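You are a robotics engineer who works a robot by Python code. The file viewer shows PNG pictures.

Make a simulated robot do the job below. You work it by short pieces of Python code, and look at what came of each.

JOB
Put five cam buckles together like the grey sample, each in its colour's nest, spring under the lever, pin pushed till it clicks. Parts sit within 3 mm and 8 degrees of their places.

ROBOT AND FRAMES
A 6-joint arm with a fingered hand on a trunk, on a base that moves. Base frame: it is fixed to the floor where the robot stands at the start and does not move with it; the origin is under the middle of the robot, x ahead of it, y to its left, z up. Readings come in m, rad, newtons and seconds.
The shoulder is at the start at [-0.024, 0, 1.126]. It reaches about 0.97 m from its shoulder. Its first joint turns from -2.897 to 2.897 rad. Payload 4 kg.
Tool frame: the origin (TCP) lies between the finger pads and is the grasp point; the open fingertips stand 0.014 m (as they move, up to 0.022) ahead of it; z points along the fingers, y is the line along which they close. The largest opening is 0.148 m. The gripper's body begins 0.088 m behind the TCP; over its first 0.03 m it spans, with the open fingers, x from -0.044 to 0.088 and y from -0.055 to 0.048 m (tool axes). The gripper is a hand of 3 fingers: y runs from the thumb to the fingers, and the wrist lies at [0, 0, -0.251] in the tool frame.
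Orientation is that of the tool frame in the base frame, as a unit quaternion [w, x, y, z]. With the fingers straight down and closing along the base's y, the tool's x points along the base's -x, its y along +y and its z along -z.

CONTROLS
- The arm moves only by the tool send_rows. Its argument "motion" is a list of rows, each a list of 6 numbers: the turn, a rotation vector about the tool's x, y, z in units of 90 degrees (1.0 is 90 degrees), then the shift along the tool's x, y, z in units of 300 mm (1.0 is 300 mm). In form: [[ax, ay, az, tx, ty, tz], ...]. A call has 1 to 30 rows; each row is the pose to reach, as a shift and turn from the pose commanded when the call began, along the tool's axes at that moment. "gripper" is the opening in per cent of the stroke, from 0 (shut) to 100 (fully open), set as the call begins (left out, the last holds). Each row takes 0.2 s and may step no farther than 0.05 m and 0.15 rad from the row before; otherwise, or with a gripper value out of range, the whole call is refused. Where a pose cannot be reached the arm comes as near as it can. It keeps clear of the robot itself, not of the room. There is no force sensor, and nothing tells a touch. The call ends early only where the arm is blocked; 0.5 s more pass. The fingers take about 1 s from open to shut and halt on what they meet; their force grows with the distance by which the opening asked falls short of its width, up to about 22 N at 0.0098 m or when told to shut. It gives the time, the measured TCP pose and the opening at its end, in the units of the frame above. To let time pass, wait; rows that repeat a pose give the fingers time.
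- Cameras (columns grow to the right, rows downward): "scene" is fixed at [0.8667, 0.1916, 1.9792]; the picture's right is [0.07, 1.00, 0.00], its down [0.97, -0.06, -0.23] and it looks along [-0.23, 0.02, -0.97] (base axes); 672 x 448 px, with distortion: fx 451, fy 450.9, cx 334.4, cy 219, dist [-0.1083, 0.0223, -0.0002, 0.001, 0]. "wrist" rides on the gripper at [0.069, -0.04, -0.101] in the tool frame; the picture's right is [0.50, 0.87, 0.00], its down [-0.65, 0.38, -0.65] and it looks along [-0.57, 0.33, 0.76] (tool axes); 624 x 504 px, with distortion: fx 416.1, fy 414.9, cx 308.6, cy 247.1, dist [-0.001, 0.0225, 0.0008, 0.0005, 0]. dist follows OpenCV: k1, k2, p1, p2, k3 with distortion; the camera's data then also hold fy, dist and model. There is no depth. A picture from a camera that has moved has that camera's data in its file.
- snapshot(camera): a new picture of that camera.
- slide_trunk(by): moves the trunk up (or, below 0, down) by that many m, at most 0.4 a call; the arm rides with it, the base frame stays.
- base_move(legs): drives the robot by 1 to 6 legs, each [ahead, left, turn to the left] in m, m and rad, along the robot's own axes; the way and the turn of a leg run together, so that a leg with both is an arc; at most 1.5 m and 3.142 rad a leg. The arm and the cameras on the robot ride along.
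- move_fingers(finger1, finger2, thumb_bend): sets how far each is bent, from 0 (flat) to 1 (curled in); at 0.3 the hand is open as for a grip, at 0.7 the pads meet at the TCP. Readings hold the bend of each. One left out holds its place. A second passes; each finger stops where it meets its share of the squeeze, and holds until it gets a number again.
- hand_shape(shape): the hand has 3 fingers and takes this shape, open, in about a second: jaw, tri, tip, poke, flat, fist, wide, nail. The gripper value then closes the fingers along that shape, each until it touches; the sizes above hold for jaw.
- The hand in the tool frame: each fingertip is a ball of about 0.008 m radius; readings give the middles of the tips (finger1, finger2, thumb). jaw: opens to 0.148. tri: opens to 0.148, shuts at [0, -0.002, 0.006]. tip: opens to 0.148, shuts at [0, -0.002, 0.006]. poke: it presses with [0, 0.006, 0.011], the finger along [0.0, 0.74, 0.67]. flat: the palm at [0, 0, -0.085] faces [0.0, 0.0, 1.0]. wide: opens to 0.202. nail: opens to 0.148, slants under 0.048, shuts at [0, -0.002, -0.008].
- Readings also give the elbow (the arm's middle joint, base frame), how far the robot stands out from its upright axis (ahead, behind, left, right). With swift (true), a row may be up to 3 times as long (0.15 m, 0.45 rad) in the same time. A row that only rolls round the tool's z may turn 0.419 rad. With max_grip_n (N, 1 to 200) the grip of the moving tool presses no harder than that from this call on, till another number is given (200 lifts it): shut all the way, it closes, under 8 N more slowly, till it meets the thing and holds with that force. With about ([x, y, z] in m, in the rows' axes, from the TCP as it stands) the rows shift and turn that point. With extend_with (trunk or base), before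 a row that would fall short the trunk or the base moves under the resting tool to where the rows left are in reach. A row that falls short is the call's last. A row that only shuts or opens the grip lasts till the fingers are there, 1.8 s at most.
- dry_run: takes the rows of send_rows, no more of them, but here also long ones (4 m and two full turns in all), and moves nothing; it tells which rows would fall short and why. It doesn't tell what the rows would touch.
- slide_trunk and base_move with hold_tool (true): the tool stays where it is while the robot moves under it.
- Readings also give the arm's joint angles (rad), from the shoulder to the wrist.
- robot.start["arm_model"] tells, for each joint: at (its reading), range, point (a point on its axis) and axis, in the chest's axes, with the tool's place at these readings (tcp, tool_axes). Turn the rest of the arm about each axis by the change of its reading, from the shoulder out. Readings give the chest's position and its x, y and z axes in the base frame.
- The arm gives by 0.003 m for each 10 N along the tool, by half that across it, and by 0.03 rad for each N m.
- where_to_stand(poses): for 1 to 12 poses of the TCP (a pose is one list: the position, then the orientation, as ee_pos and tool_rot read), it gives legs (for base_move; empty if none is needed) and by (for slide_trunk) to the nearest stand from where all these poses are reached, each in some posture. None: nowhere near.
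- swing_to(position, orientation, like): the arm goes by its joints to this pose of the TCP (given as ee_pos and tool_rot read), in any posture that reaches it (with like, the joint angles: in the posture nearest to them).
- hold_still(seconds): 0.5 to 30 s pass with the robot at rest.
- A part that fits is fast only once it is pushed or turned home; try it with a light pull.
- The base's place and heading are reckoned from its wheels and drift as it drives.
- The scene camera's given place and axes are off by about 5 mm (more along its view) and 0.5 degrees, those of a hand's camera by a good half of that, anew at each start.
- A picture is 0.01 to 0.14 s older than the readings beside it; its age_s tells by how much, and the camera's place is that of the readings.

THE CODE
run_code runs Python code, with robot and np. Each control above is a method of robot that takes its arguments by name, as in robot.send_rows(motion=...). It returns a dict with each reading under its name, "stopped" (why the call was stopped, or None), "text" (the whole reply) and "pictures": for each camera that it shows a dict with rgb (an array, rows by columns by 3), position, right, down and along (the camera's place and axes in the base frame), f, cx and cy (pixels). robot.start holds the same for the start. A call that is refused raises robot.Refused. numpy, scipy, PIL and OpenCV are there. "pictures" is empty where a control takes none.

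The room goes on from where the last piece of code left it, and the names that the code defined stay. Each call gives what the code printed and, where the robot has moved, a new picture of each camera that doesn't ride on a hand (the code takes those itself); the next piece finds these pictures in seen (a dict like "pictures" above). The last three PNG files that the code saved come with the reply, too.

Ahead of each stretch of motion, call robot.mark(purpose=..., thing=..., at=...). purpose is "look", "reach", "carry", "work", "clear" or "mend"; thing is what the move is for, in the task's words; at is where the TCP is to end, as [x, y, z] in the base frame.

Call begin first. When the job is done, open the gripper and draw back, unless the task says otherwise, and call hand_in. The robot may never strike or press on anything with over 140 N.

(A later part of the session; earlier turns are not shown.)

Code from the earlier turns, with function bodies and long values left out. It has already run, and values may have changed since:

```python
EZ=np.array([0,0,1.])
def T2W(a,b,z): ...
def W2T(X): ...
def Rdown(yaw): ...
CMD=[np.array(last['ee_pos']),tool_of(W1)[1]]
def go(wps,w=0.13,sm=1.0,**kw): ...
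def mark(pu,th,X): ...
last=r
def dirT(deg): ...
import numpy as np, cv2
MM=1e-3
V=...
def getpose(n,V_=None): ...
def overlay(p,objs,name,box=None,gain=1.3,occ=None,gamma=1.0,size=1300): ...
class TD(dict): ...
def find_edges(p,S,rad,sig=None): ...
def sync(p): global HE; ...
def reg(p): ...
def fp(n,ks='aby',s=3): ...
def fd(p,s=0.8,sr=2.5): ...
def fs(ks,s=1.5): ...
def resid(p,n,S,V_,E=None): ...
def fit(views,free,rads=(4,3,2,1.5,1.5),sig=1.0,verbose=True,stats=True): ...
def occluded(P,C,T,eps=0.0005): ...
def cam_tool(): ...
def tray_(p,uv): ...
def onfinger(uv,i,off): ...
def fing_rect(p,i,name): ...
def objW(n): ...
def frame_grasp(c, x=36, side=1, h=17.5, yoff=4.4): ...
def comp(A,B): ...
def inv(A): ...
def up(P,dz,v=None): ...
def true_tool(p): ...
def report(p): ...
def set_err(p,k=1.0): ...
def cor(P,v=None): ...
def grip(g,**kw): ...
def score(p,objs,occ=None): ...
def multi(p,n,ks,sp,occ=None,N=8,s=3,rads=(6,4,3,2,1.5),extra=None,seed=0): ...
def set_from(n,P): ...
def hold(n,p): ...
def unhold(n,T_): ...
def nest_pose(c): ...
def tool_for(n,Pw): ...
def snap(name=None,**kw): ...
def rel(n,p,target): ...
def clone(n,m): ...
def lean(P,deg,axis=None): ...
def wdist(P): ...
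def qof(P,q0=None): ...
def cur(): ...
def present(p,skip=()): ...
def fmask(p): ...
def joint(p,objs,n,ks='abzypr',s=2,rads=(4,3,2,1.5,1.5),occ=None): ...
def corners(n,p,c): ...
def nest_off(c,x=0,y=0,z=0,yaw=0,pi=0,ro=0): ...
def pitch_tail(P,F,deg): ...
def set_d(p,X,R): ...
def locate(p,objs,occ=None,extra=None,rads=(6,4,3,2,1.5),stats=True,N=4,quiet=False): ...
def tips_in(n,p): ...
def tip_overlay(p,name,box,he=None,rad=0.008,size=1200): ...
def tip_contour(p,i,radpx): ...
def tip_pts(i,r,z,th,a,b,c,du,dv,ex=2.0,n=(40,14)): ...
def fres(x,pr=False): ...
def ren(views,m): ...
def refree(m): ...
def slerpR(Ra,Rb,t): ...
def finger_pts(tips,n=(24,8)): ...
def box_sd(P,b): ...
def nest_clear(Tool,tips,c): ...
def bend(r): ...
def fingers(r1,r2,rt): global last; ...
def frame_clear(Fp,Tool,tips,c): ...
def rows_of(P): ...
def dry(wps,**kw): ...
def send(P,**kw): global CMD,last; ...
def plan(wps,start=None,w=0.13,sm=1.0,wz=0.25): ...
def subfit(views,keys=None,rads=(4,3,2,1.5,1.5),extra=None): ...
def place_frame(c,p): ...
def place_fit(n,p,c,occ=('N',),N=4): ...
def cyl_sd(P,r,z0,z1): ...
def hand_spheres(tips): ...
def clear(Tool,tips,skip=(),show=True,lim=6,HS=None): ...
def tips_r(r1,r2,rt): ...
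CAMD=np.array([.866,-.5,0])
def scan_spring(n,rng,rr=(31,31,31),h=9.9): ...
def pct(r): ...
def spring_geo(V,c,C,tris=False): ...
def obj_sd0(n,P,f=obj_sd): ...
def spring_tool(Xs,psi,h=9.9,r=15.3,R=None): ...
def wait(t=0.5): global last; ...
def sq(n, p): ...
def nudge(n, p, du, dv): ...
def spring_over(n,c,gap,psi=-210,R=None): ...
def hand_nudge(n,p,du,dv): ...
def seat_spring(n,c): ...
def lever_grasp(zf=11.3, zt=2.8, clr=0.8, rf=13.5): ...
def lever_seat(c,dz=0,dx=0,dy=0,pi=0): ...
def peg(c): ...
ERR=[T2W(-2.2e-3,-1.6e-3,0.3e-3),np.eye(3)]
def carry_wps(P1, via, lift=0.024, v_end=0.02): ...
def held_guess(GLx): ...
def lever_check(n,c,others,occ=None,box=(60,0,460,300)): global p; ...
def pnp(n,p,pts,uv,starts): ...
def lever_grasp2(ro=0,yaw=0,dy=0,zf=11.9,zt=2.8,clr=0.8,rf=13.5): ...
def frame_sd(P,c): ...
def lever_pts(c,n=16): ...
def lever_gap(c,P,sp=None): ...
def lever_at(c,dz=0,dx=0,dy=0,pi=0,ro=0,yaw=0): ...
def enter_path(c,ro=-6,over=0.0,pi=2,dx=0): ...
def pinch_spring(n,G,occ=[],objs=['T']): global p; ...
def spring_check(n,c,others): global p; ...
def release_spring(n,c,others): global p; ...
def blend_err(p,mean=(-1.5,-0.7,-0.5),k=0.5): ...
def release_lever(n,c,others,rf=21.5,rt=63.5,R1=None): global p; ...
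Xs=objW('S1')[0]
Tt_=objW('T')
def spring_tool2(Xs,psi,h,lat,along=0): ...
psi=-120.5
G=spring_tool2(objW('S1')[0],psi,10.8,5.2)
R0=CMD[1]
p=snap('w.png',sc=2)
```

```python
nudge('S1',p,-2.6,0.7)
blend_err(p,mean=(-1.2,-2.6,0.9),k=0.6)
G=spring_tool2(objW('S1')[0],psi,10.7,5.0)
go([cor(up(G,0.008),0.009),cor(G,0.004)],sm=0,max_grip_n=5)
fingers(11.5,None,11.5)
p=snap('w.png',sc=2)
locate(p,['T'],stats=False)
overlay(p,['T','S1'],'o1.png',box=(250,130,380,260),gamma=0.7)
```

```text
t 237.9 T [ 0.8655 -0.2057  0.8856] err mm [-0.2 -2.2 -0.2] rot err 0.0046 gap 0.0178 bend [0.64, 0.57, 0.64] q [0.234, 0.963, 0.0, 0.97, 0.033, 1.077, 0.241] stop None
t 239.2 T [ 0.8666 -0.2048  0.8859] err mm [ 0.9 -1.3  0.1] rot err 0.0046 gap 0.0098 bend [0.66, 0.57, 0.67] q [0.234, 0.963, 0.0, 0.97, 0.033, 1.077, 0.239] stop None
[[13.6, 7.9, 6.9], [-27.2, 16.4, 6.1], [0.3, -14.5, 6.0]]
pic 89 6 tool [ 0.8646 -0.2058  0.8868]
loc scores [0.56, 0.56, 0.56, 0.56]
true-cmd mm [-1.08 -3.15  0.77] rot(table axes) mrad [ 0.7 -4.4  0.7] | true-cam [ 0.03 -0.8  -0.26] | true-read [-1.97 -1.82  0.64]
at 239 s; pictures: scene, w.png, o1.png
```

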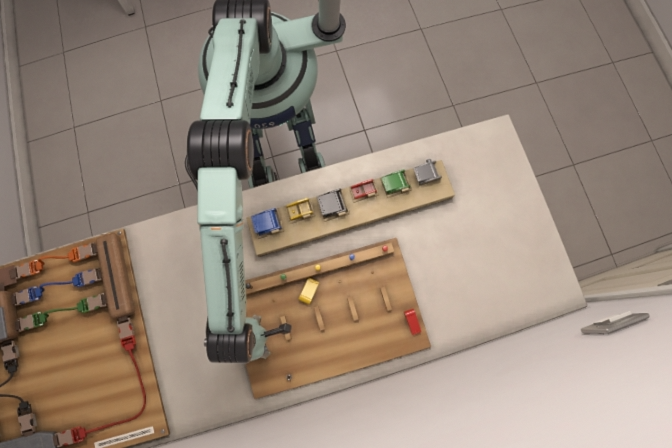

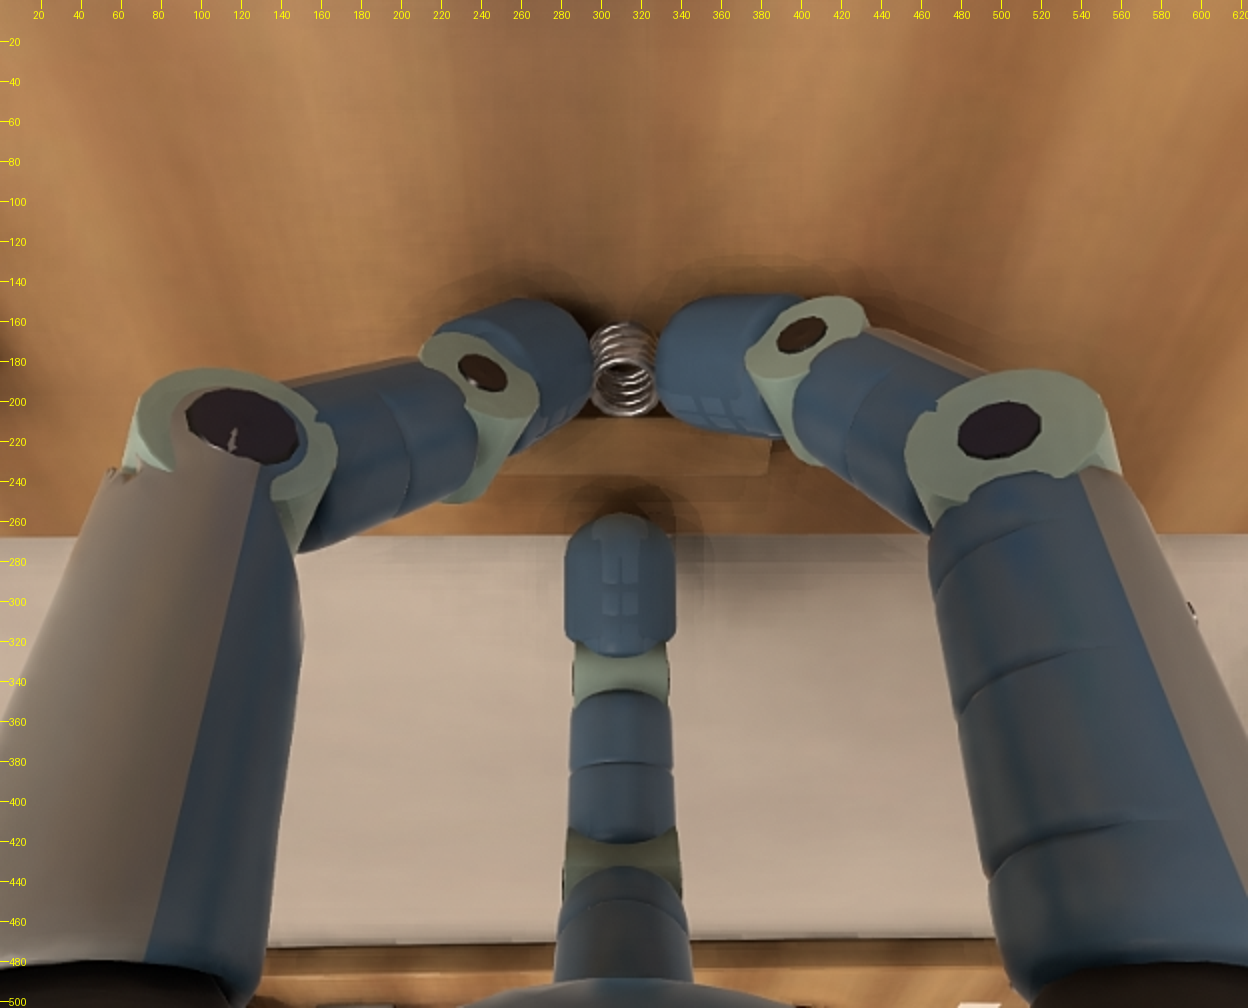

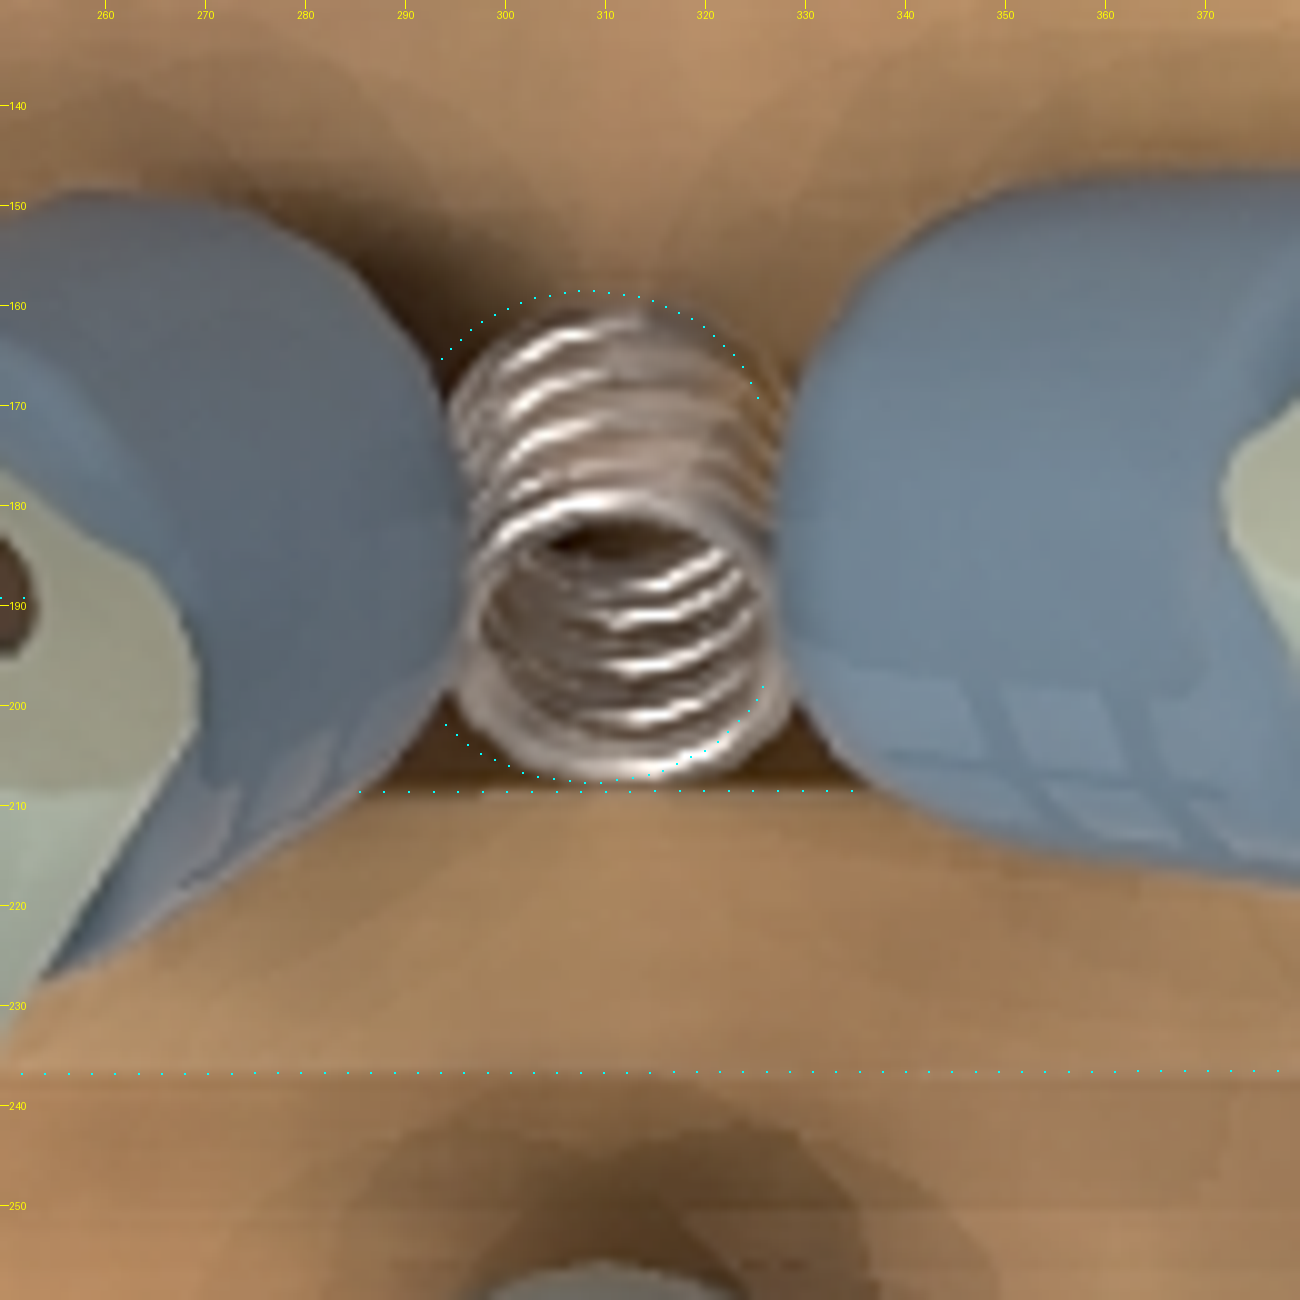

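```python
nudge('S1',p,2.5,0.8)
hold('S1',p);print(getpose('S1').round(2))
clear(spring_over('S1','y',3),np.array(last['fingertips']));clear(spring_over('S1','y',3),tips_r(19,31,19))
mark('carry','spring',spring_over('S1','y',3)[0])
go([(CMD[0]+EZ*0.022+T2W(0,0.001,0),CMD[1],0.007)],sm=0)
p=snap('w.png',sc=2)
tp=np.array(last['fingertips'])/MM;print(tp.round(1),np.linalg.norm(tp[0]-tp[2]))
overlay(p,['S1'],'o1.png',box=(250,130,380,260),gamma=0.7)
```

```text
[   4.56   -2.05   17.18   59.52   -0.15 -179.99]
[(-0.7, 'Fy', 'th'), (1.8, 'Fy', 'f1'), (2.7, 'N', 'f1'), (4.4, 'N', 'th'), (4.5, 'Fy', 'thk')]
[(-1.9, 'Fy', 'th'), (1.7, 'Fy', 'f1'), (2.7, 'N', 'th'), (4.0, 'N', 'f1'), (4.2, 'Fy', 'thk')]
t 240.4 T [ 0.8645 -0.2037  0.9074] err mm [-1.2 -1.2 -0.4] rot err 0.0044 gap 0.0084 bend [0.65, 0.57, 0.68] q [0.234, 0.932, 0.0, 0.969, 0.033, 1.11, 0.241] stop None
pic 90 6 tool [ 0.865  -0.2053  0.9088]
[[ 14.1   6.6   7.9]
 [-27.2  16.4   6.1]
 [ -0.3 -11.4   5.4]] 23.18641843838759
at 240 s; pictures: scene, w.png, o1.png
```

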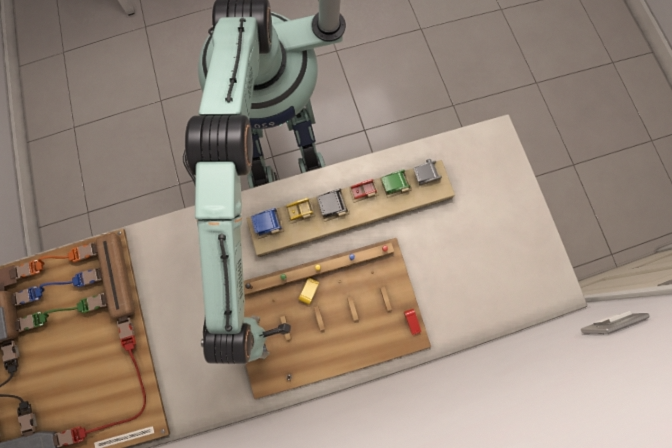

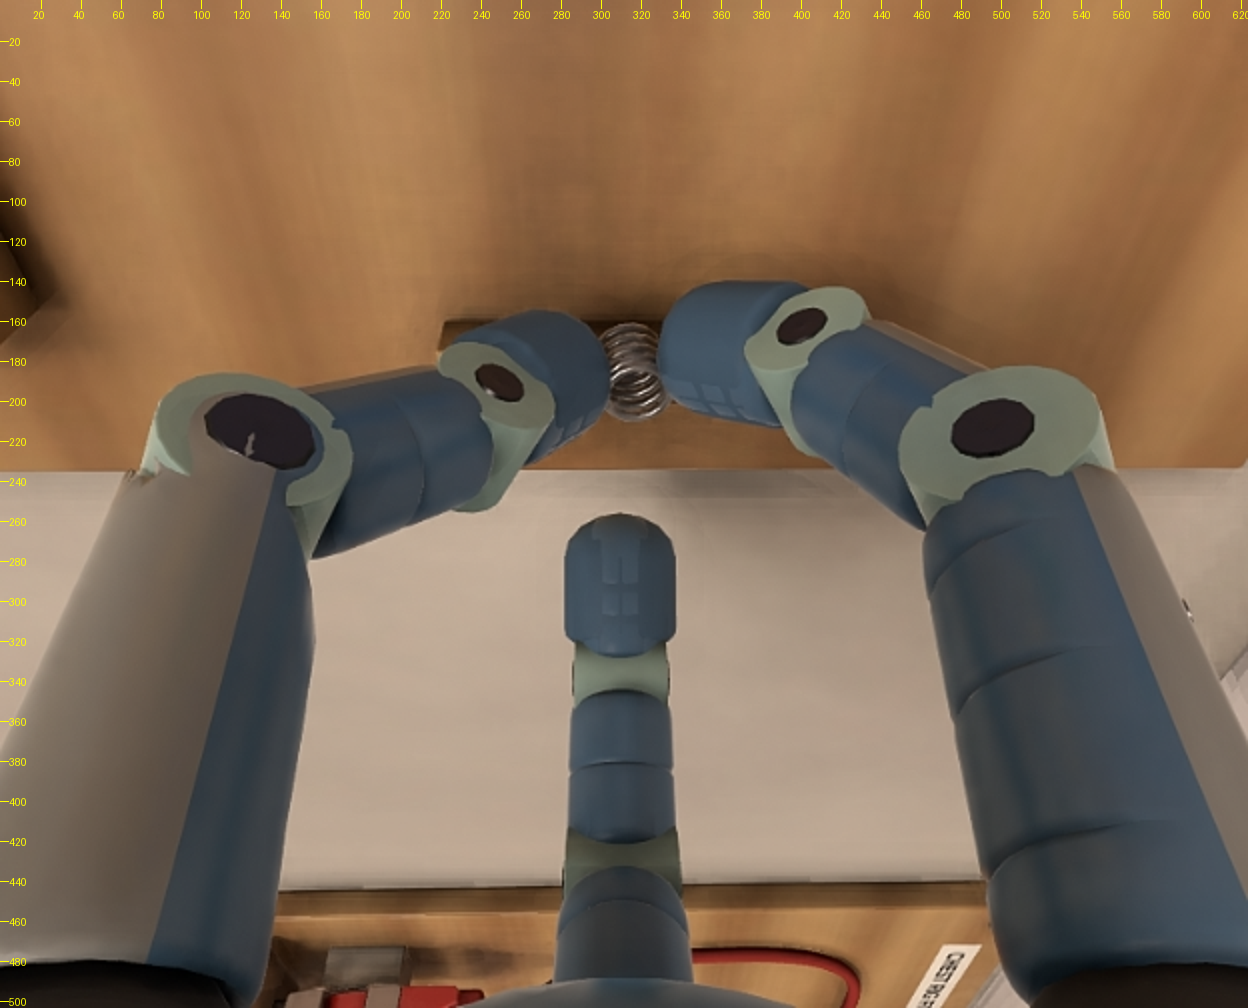

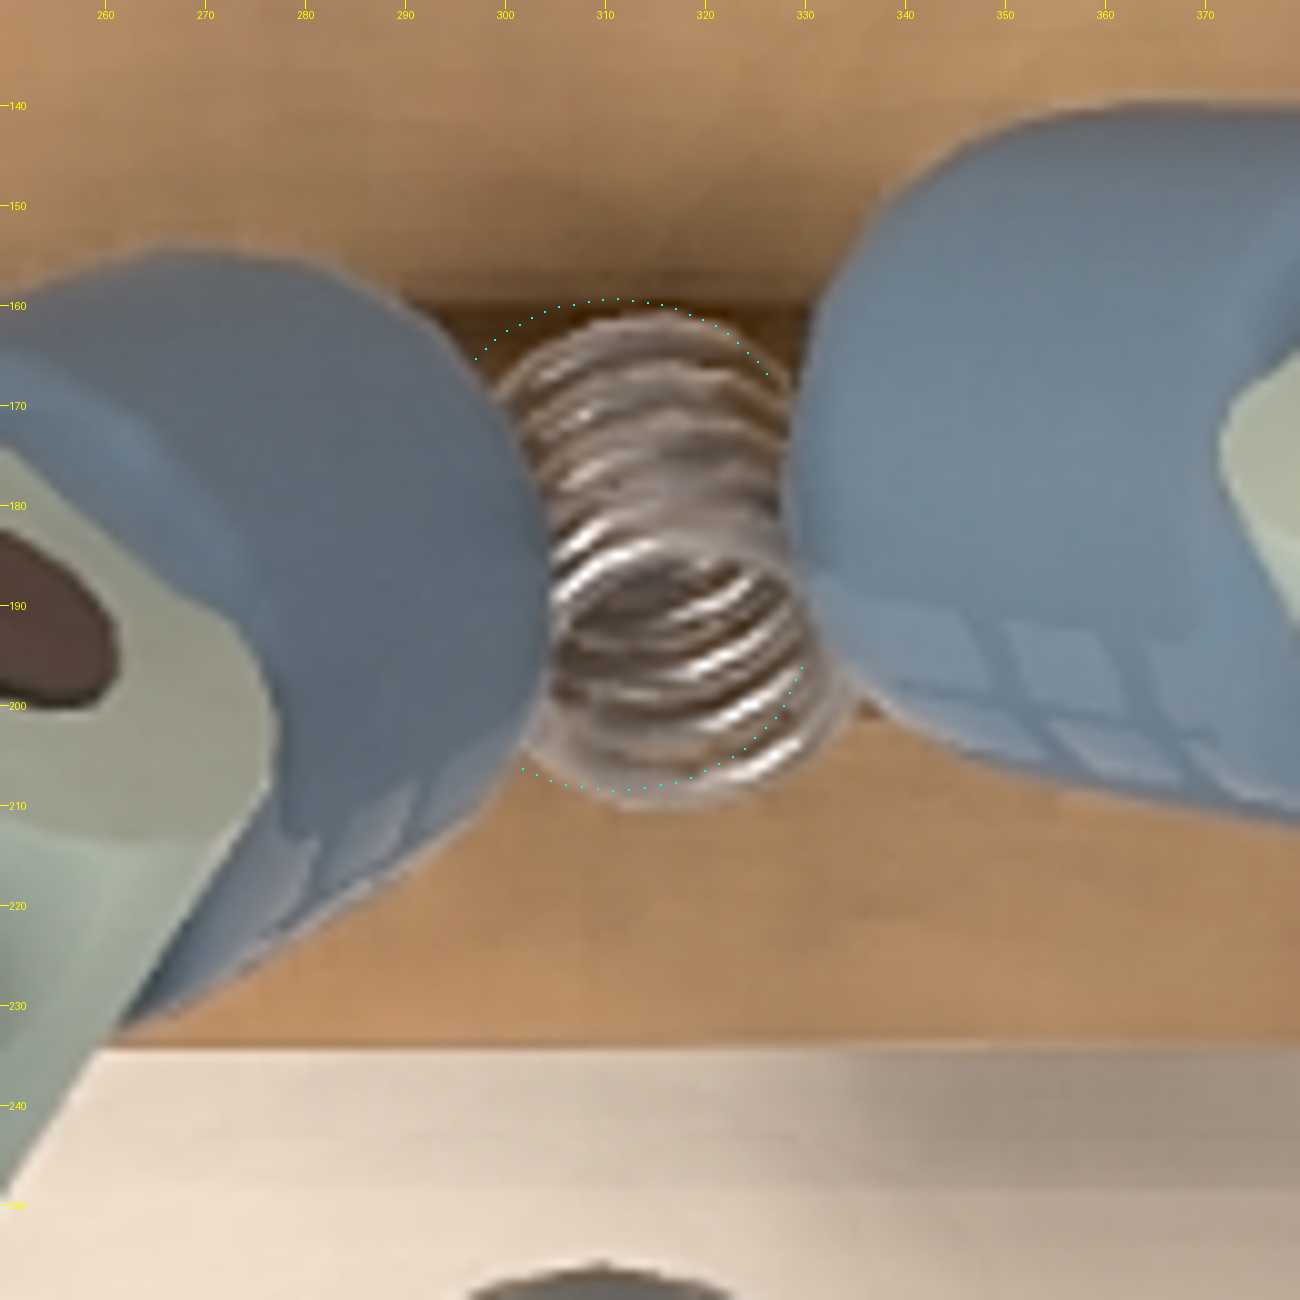

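```python
hand_nudge('S1',p,3.5,1.5);print(getpose('S1').round(2))
tp=np.array(last['fingertips'])
for ps in (-210,-205,-200,-195):
    T_=spring_over('S1','y',3.2,ps);print(ps,end=' ');clear(T_,tp,lim=3);clear(T_,tips_r(18.5,31,17.5),lim=3)
```

```text
[   4.64   -0.76   17.18   59.52   -0.15 -179.99]
-210 [(0.1, 'Fy', 'f1'), (0.7, 'Fy', 'th'), (1.8, 'N', 'f1')]
[(-1.8, 'Fy', 'th'), (1.0, 'Fy', 'f1'), (2.8, 'N', 'th')]
-205 [(-0.7, 'Fy', 'f1'), (1.7, 'Fy', 'th'), (1.9, 'N', 'f1')]
[(-0.5, 'Fy', 'th'), (0.0, 'Fy', 'f1')]
-200 [(-1.5, 'Fy', 'f1'), (2.1, 'N', 'f1'), (2.1, 'Fy', 'th')]
[(-0.9, 'Fy', 'f1'), (0.8, 'Fy', 'th')]
-195 [(-2.0, 'Fy', 'f1'), (2.1, 'Fy', 'th'), (2.1, 'N', 'f1')]
[(-1.7, 'Fy', 'f1'), (1.5, 'Fy', 'th')]
at 240 s; pictures: none, as the robot has not moved
```

```python
ERR[0],ERR[1]=[T2W(-1.7e-3,-1.2e-3,0.1e-3),np.eye(3)]
S=cor(spring_over('S1','y',11,-205));R0=CMD[1]
go([(T2W(0.83,-0.17,0.958),slerpR(R0,S[1],0.2),0.03),(T2W(0.72,-0.10,0.968),slerpR(R0,S[1],0.6)),(S[0]+EZ*0.028+T2W(0.01,-0.005,0),S[1]),S+(0.012,)],w=0.14)
spring_check('S1','y',['Fb','Fk'])
```

```text
t 244.0 T [ 0.5903 -0.0294  0.9213] err mm [-2.2 -0.2 -1.5] rot err 0.0013 gap 0.0078 bend [0.65, 0.57, 0.68] q [-0.023, 0.258, 0.0, 2.258, -0.007, 0.496, 1.99] stop None
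pic 91 6 tool [ 0.5914 -0.0306  0.9227]
91:Fy n258 in0.96 r0.26; 91:N n971 in0.65 r0.40; 91:Fb n225 in0.45 r0.42; 91:Fk n240 in0.26 r0.58;
Fy a=595.39(0.04) b=-15.74(0.05) y=90.49(0.11)
d91 0=-0.72(0.03) 1=0.25(0.05) 2=0.45(0.05) 3=-0.96(1.18) 4=-1.60(1.05) 5=-1.16(0.45)
loc scores [0.52, 0.52, 0.52, 0.51]
true-cmd mm [-1.84 -0.98  0.37] rot(table axes) mrad [-1.3 -0.4  0.8] | true-cam [-0.64  0.41  0.45] | true-read [ 0.38 -0.79  1.87]
S1 vs place: xyz mm [-0.27  0.23 11.27] yaw,pitch,roll [-84.48   0.07   0.02]
peg px [[314.6 158. ]]
at 244 s; pictures: scene, w.png, o1.png
```

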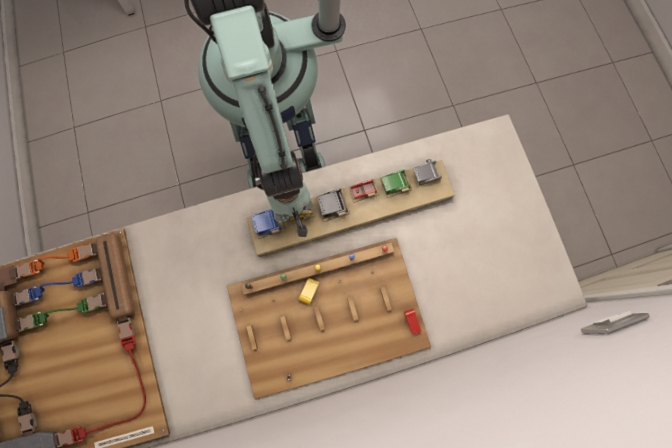

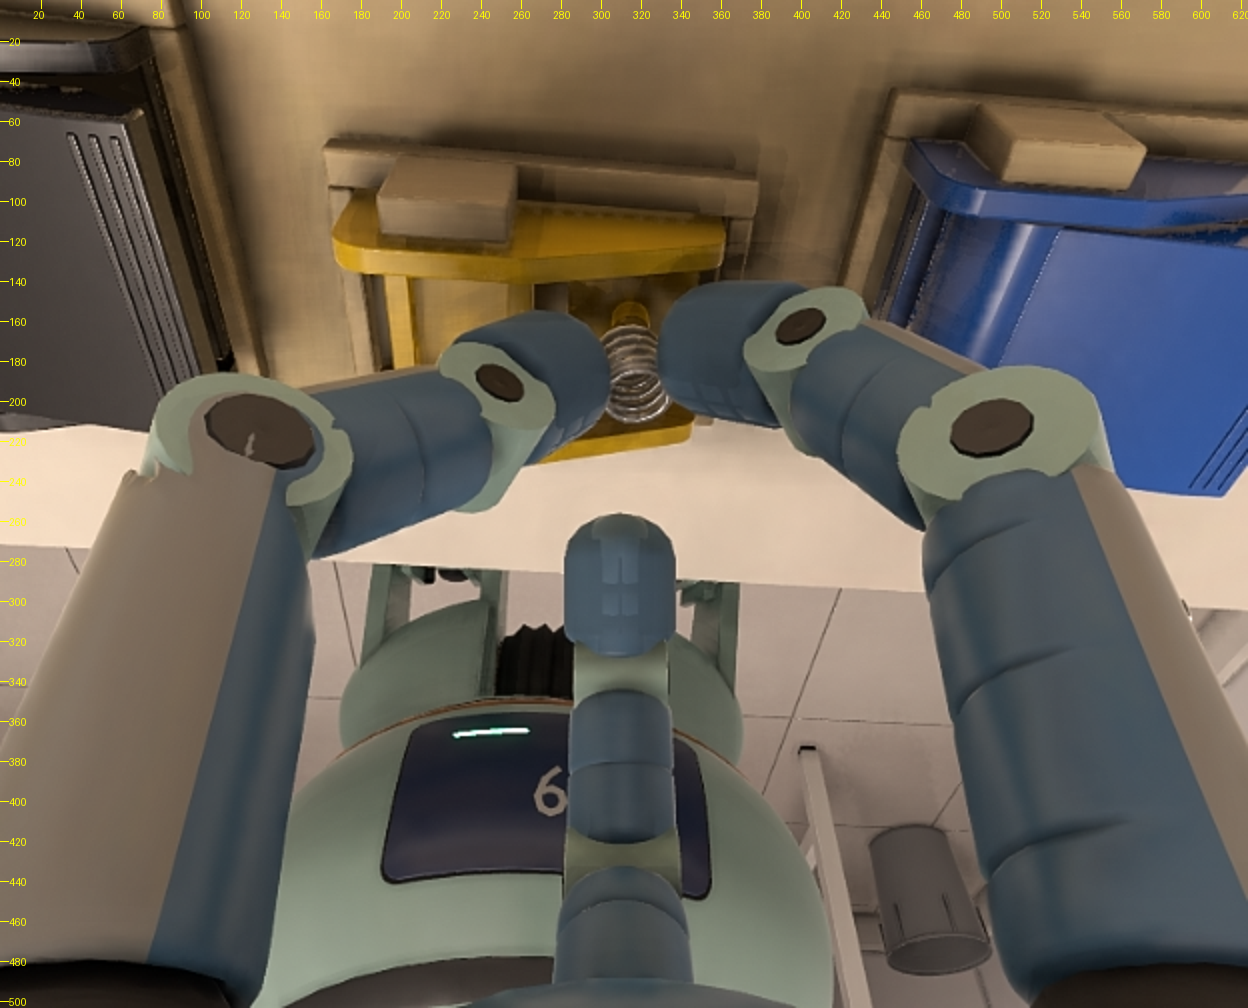

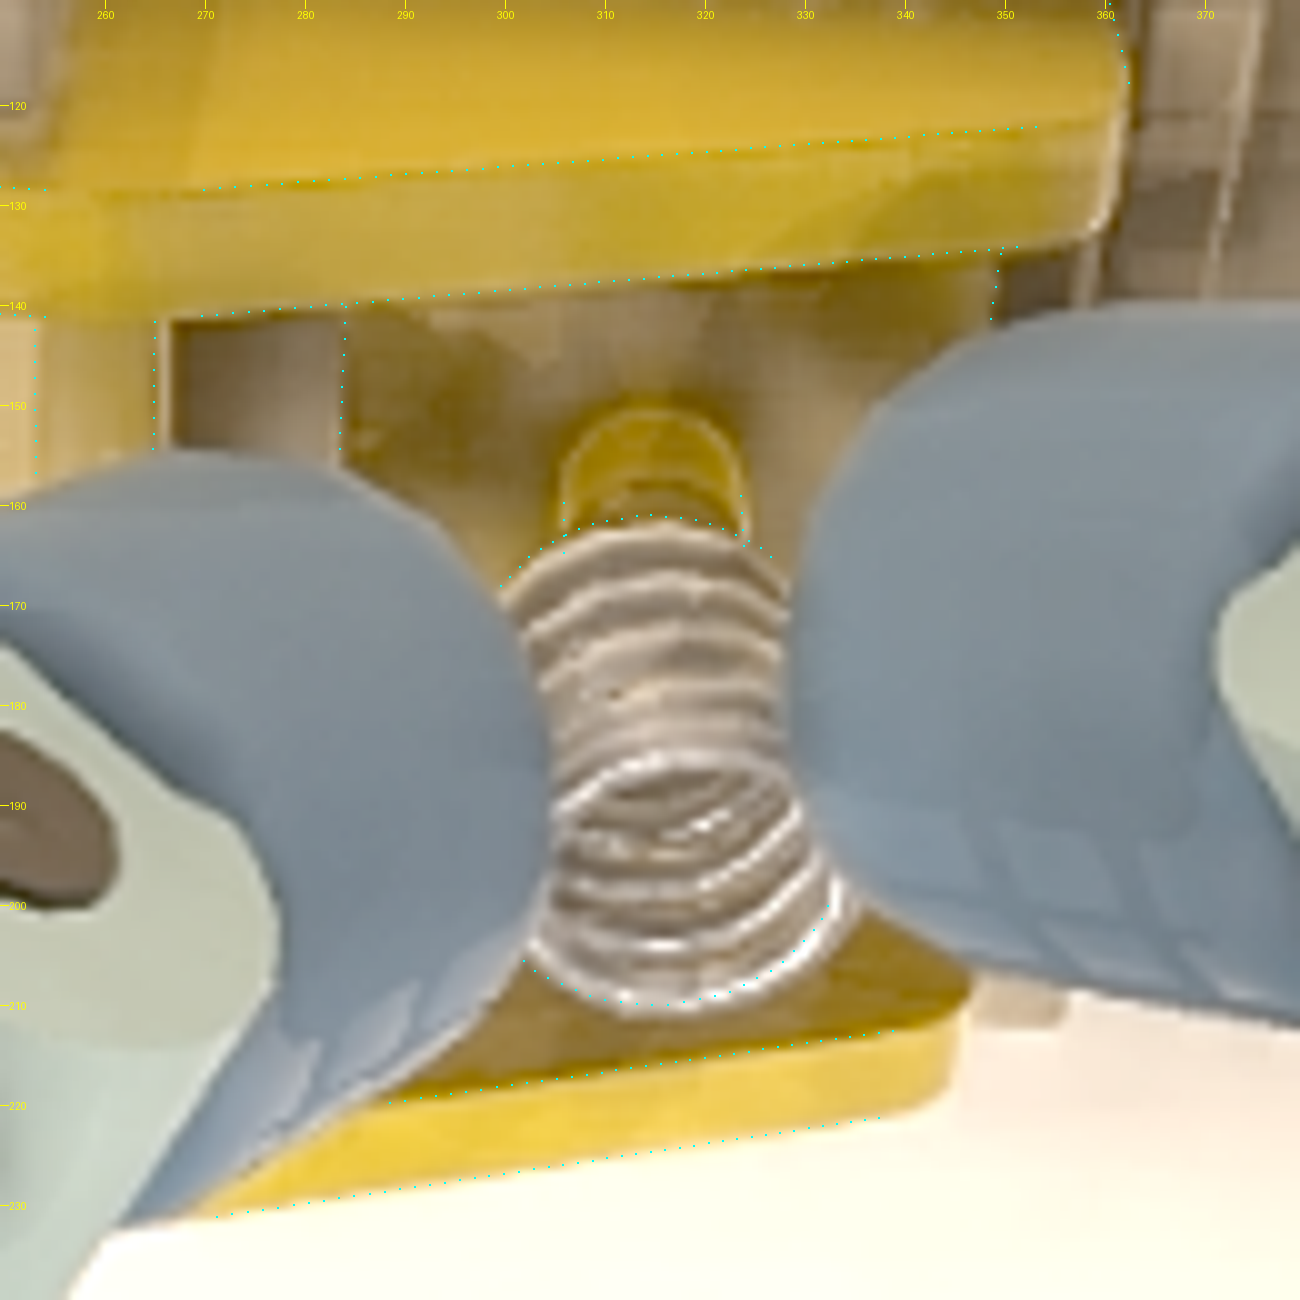

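```python
hand_nudge('S1',p,0.3,0.3)
blend_err(p,mean=(-1.5,-1.1,0.0),k=0.7)
go([cor(spring_over('S1','y',8.5,-205),0.002),cor(spring_over('S1','y',3.0,-205),0.003)],sm=0)
spring_check('S1','y',[])
```

```text
t 245.1 T [ 0.5931 -0.0302  0.914 ] err mm [ 0.3 -0.9 -0.6] rot err 0.0021 gap 0.0078 bend [0.65, 0.57, 0.68] q [-0.021, 0.279, 0.0, 2.258, -0.007, 0.473, 1.988] stop None
pic 92 6 tool [ 0.5916 -0.0303  0.9132]
92:Fy n253 in0.90 r0.28; 92:N n1024 in0.60 r0.38;
Fy a=595.33(0.04) b=-15.83(0.06) y=90.50(0.11)
d92 0=-0.15(0.03) 1=-0.41(0.05) 2=1.60(0.06) 3=-1.14(1.21) 4=-0.24(1.15) 5=-0.66(0.51)
loc scores [0.54, 0.54, 0.54, 0.51]
true-cmd mm [-1.54 -1.29  0.11] rot(table axes) mrad [-0.4 -0.   2.5] | true-cam [-0.24 -0.36  1.6 ] | true-read [-1.83 -0.44  0.76]
S1 vs place: xyz mm [ 0.26 -0.17  2.85] yaw,pitch,roll [-84.41   0.18  -0.  ]
peg px [[314.  172.1]]
at 245 s; pictures: scene, w.png, o1.png
```

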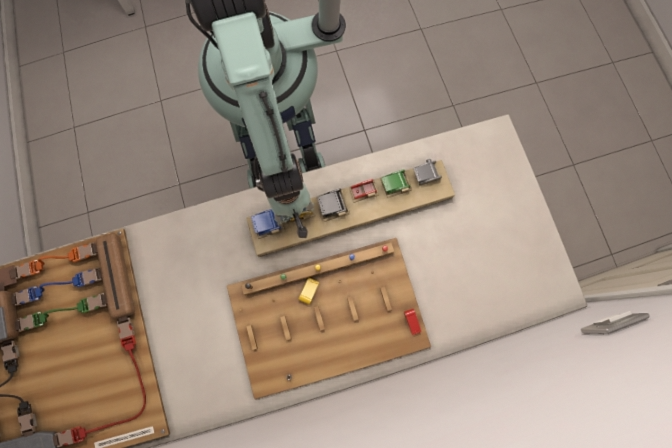

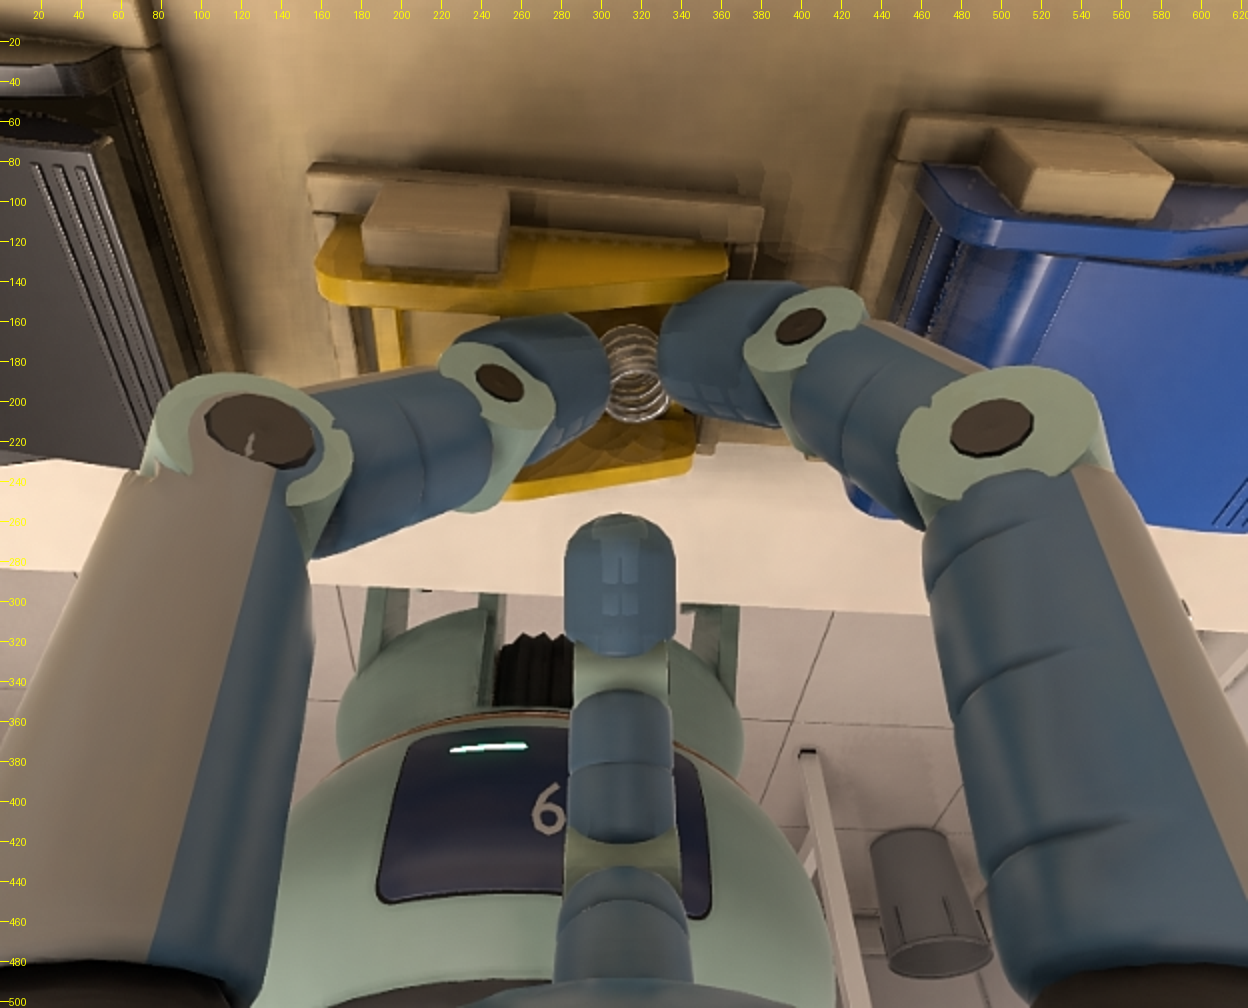

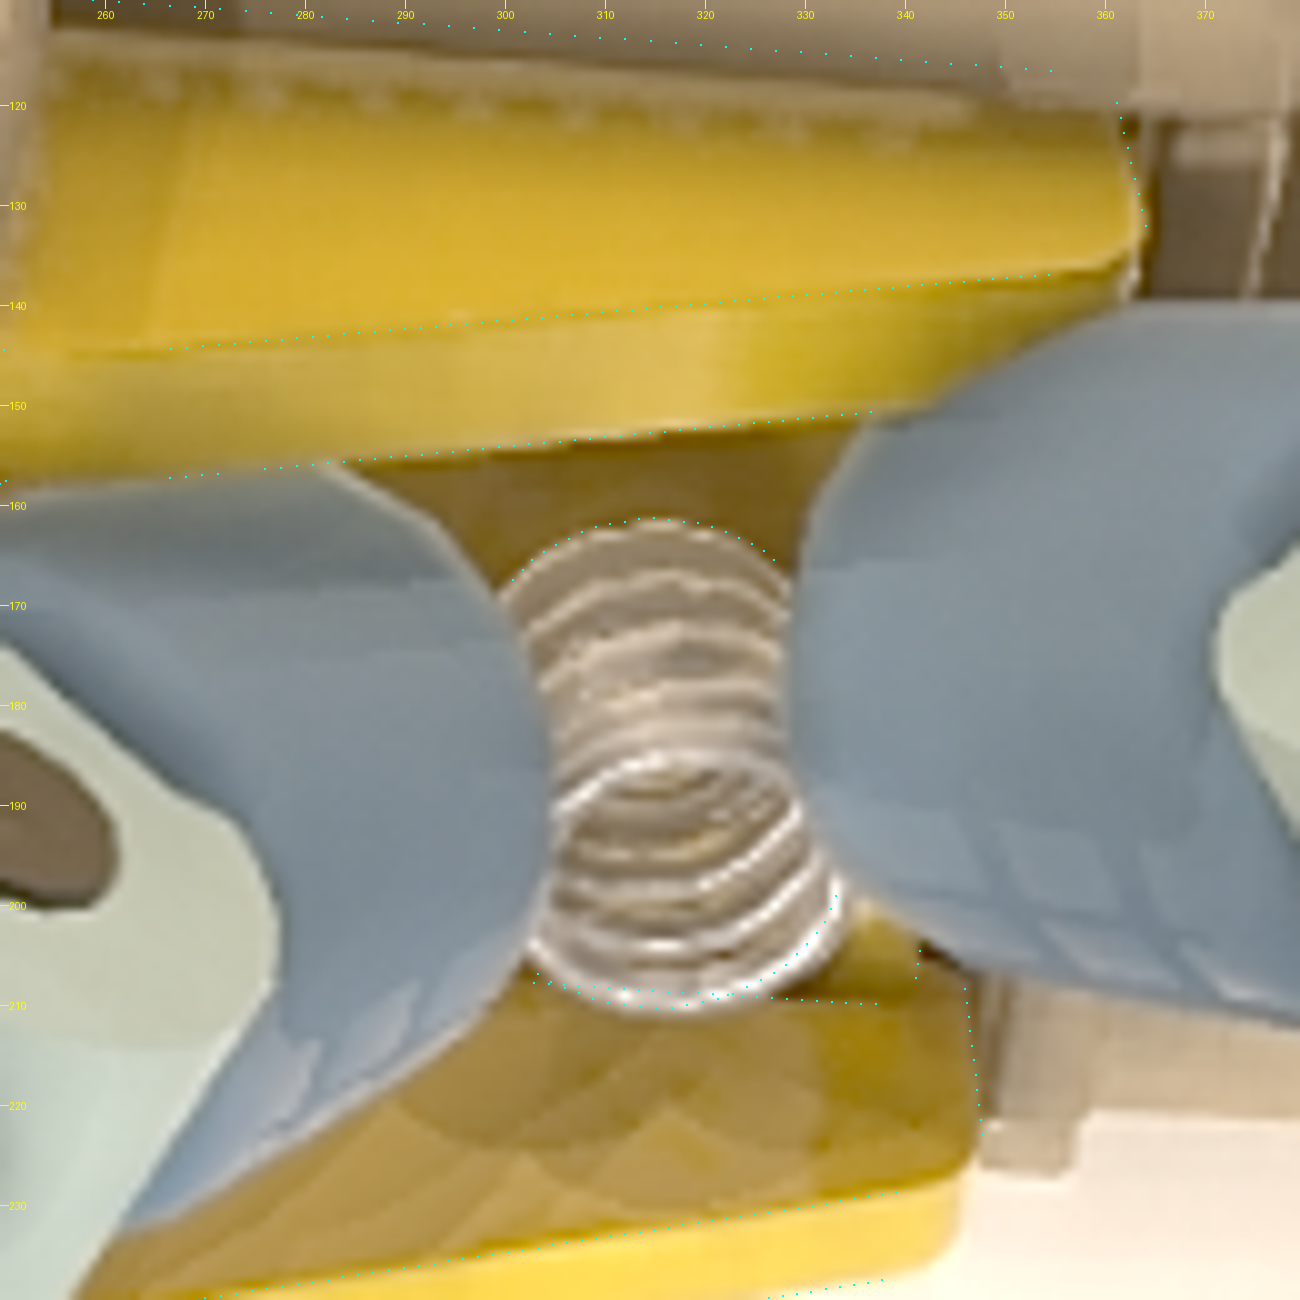

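```python
release_spring('S1','y',[])
print(getpose('Ly'),getpose('Lr'))
P=objW('Ly');pts=np.array([[-47.5,0,14.4],[-47.5,0,9.4],[-38,0,3.4],[-47.5,14.4,14.4],[-47.5,-14.4,14.4],[0,0,0]])
print((W2T((pts*MM@P[1].T+P[0]).T)/MM).T.round(1) if False else [ (W2T(q)/MM).round(1).tolist() for q in pts*MM@P[1].T+P[0]])
```

```text
t 246.4 T [ 0.593  -0.0302  0.914 ] err mm [ 0.2 -0.8 -0.6] rot err 0.0021 gap 0.019 bend [0.62, 0.57, 0.64] q [-0.021, 0.279, 0.0, 2.258, -0.007, 0.473, 1.988] stop None
[[18.6, 9.6, 8.2], [-27.2, 16.4, 6.1], [0.0, -19.3, 5.8]]
t 247.6 T [ 0.5913 -0.0302  0.9436] err mm [-1.5 -0.8 -1. ] rot err 0.0033 gap 0.0177 bend [0.64, 0.57, 0.64] q [-0.023, 0.206, 0.0, 2.246, -0.005, 0.559, 1.988] stop None
pic 93 6 tool [ 0.5912 -0.0311  0.9452]
loc scores [0.59, 0.58, 0.58, 0.58]
true-cmd mm [-1.85 -1.3   0.2 ] rot(table axes) mrad [-0.2 -1.8  2.1] | true-cam [-0.17  0.42 -0.38] | true-read [-0.3  -0.48  1.25]
[808.6328 -63.811    8.9223 -40.3471 -17.5649   0.    ] [915.8216 167.5163   9.0175 182.5329 -18.908    0.    ]
[[770.8, -31.7, 877.7], [772.0, -32.7, 872.9], [780.2, -39.7, 870.1], [780.1, -20.7, 877.7], [761.5, -42.7, 877.7], [808.6, -63.8, 878.3]]
at 248 s; pictures: scene, w.png, o2.png
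```

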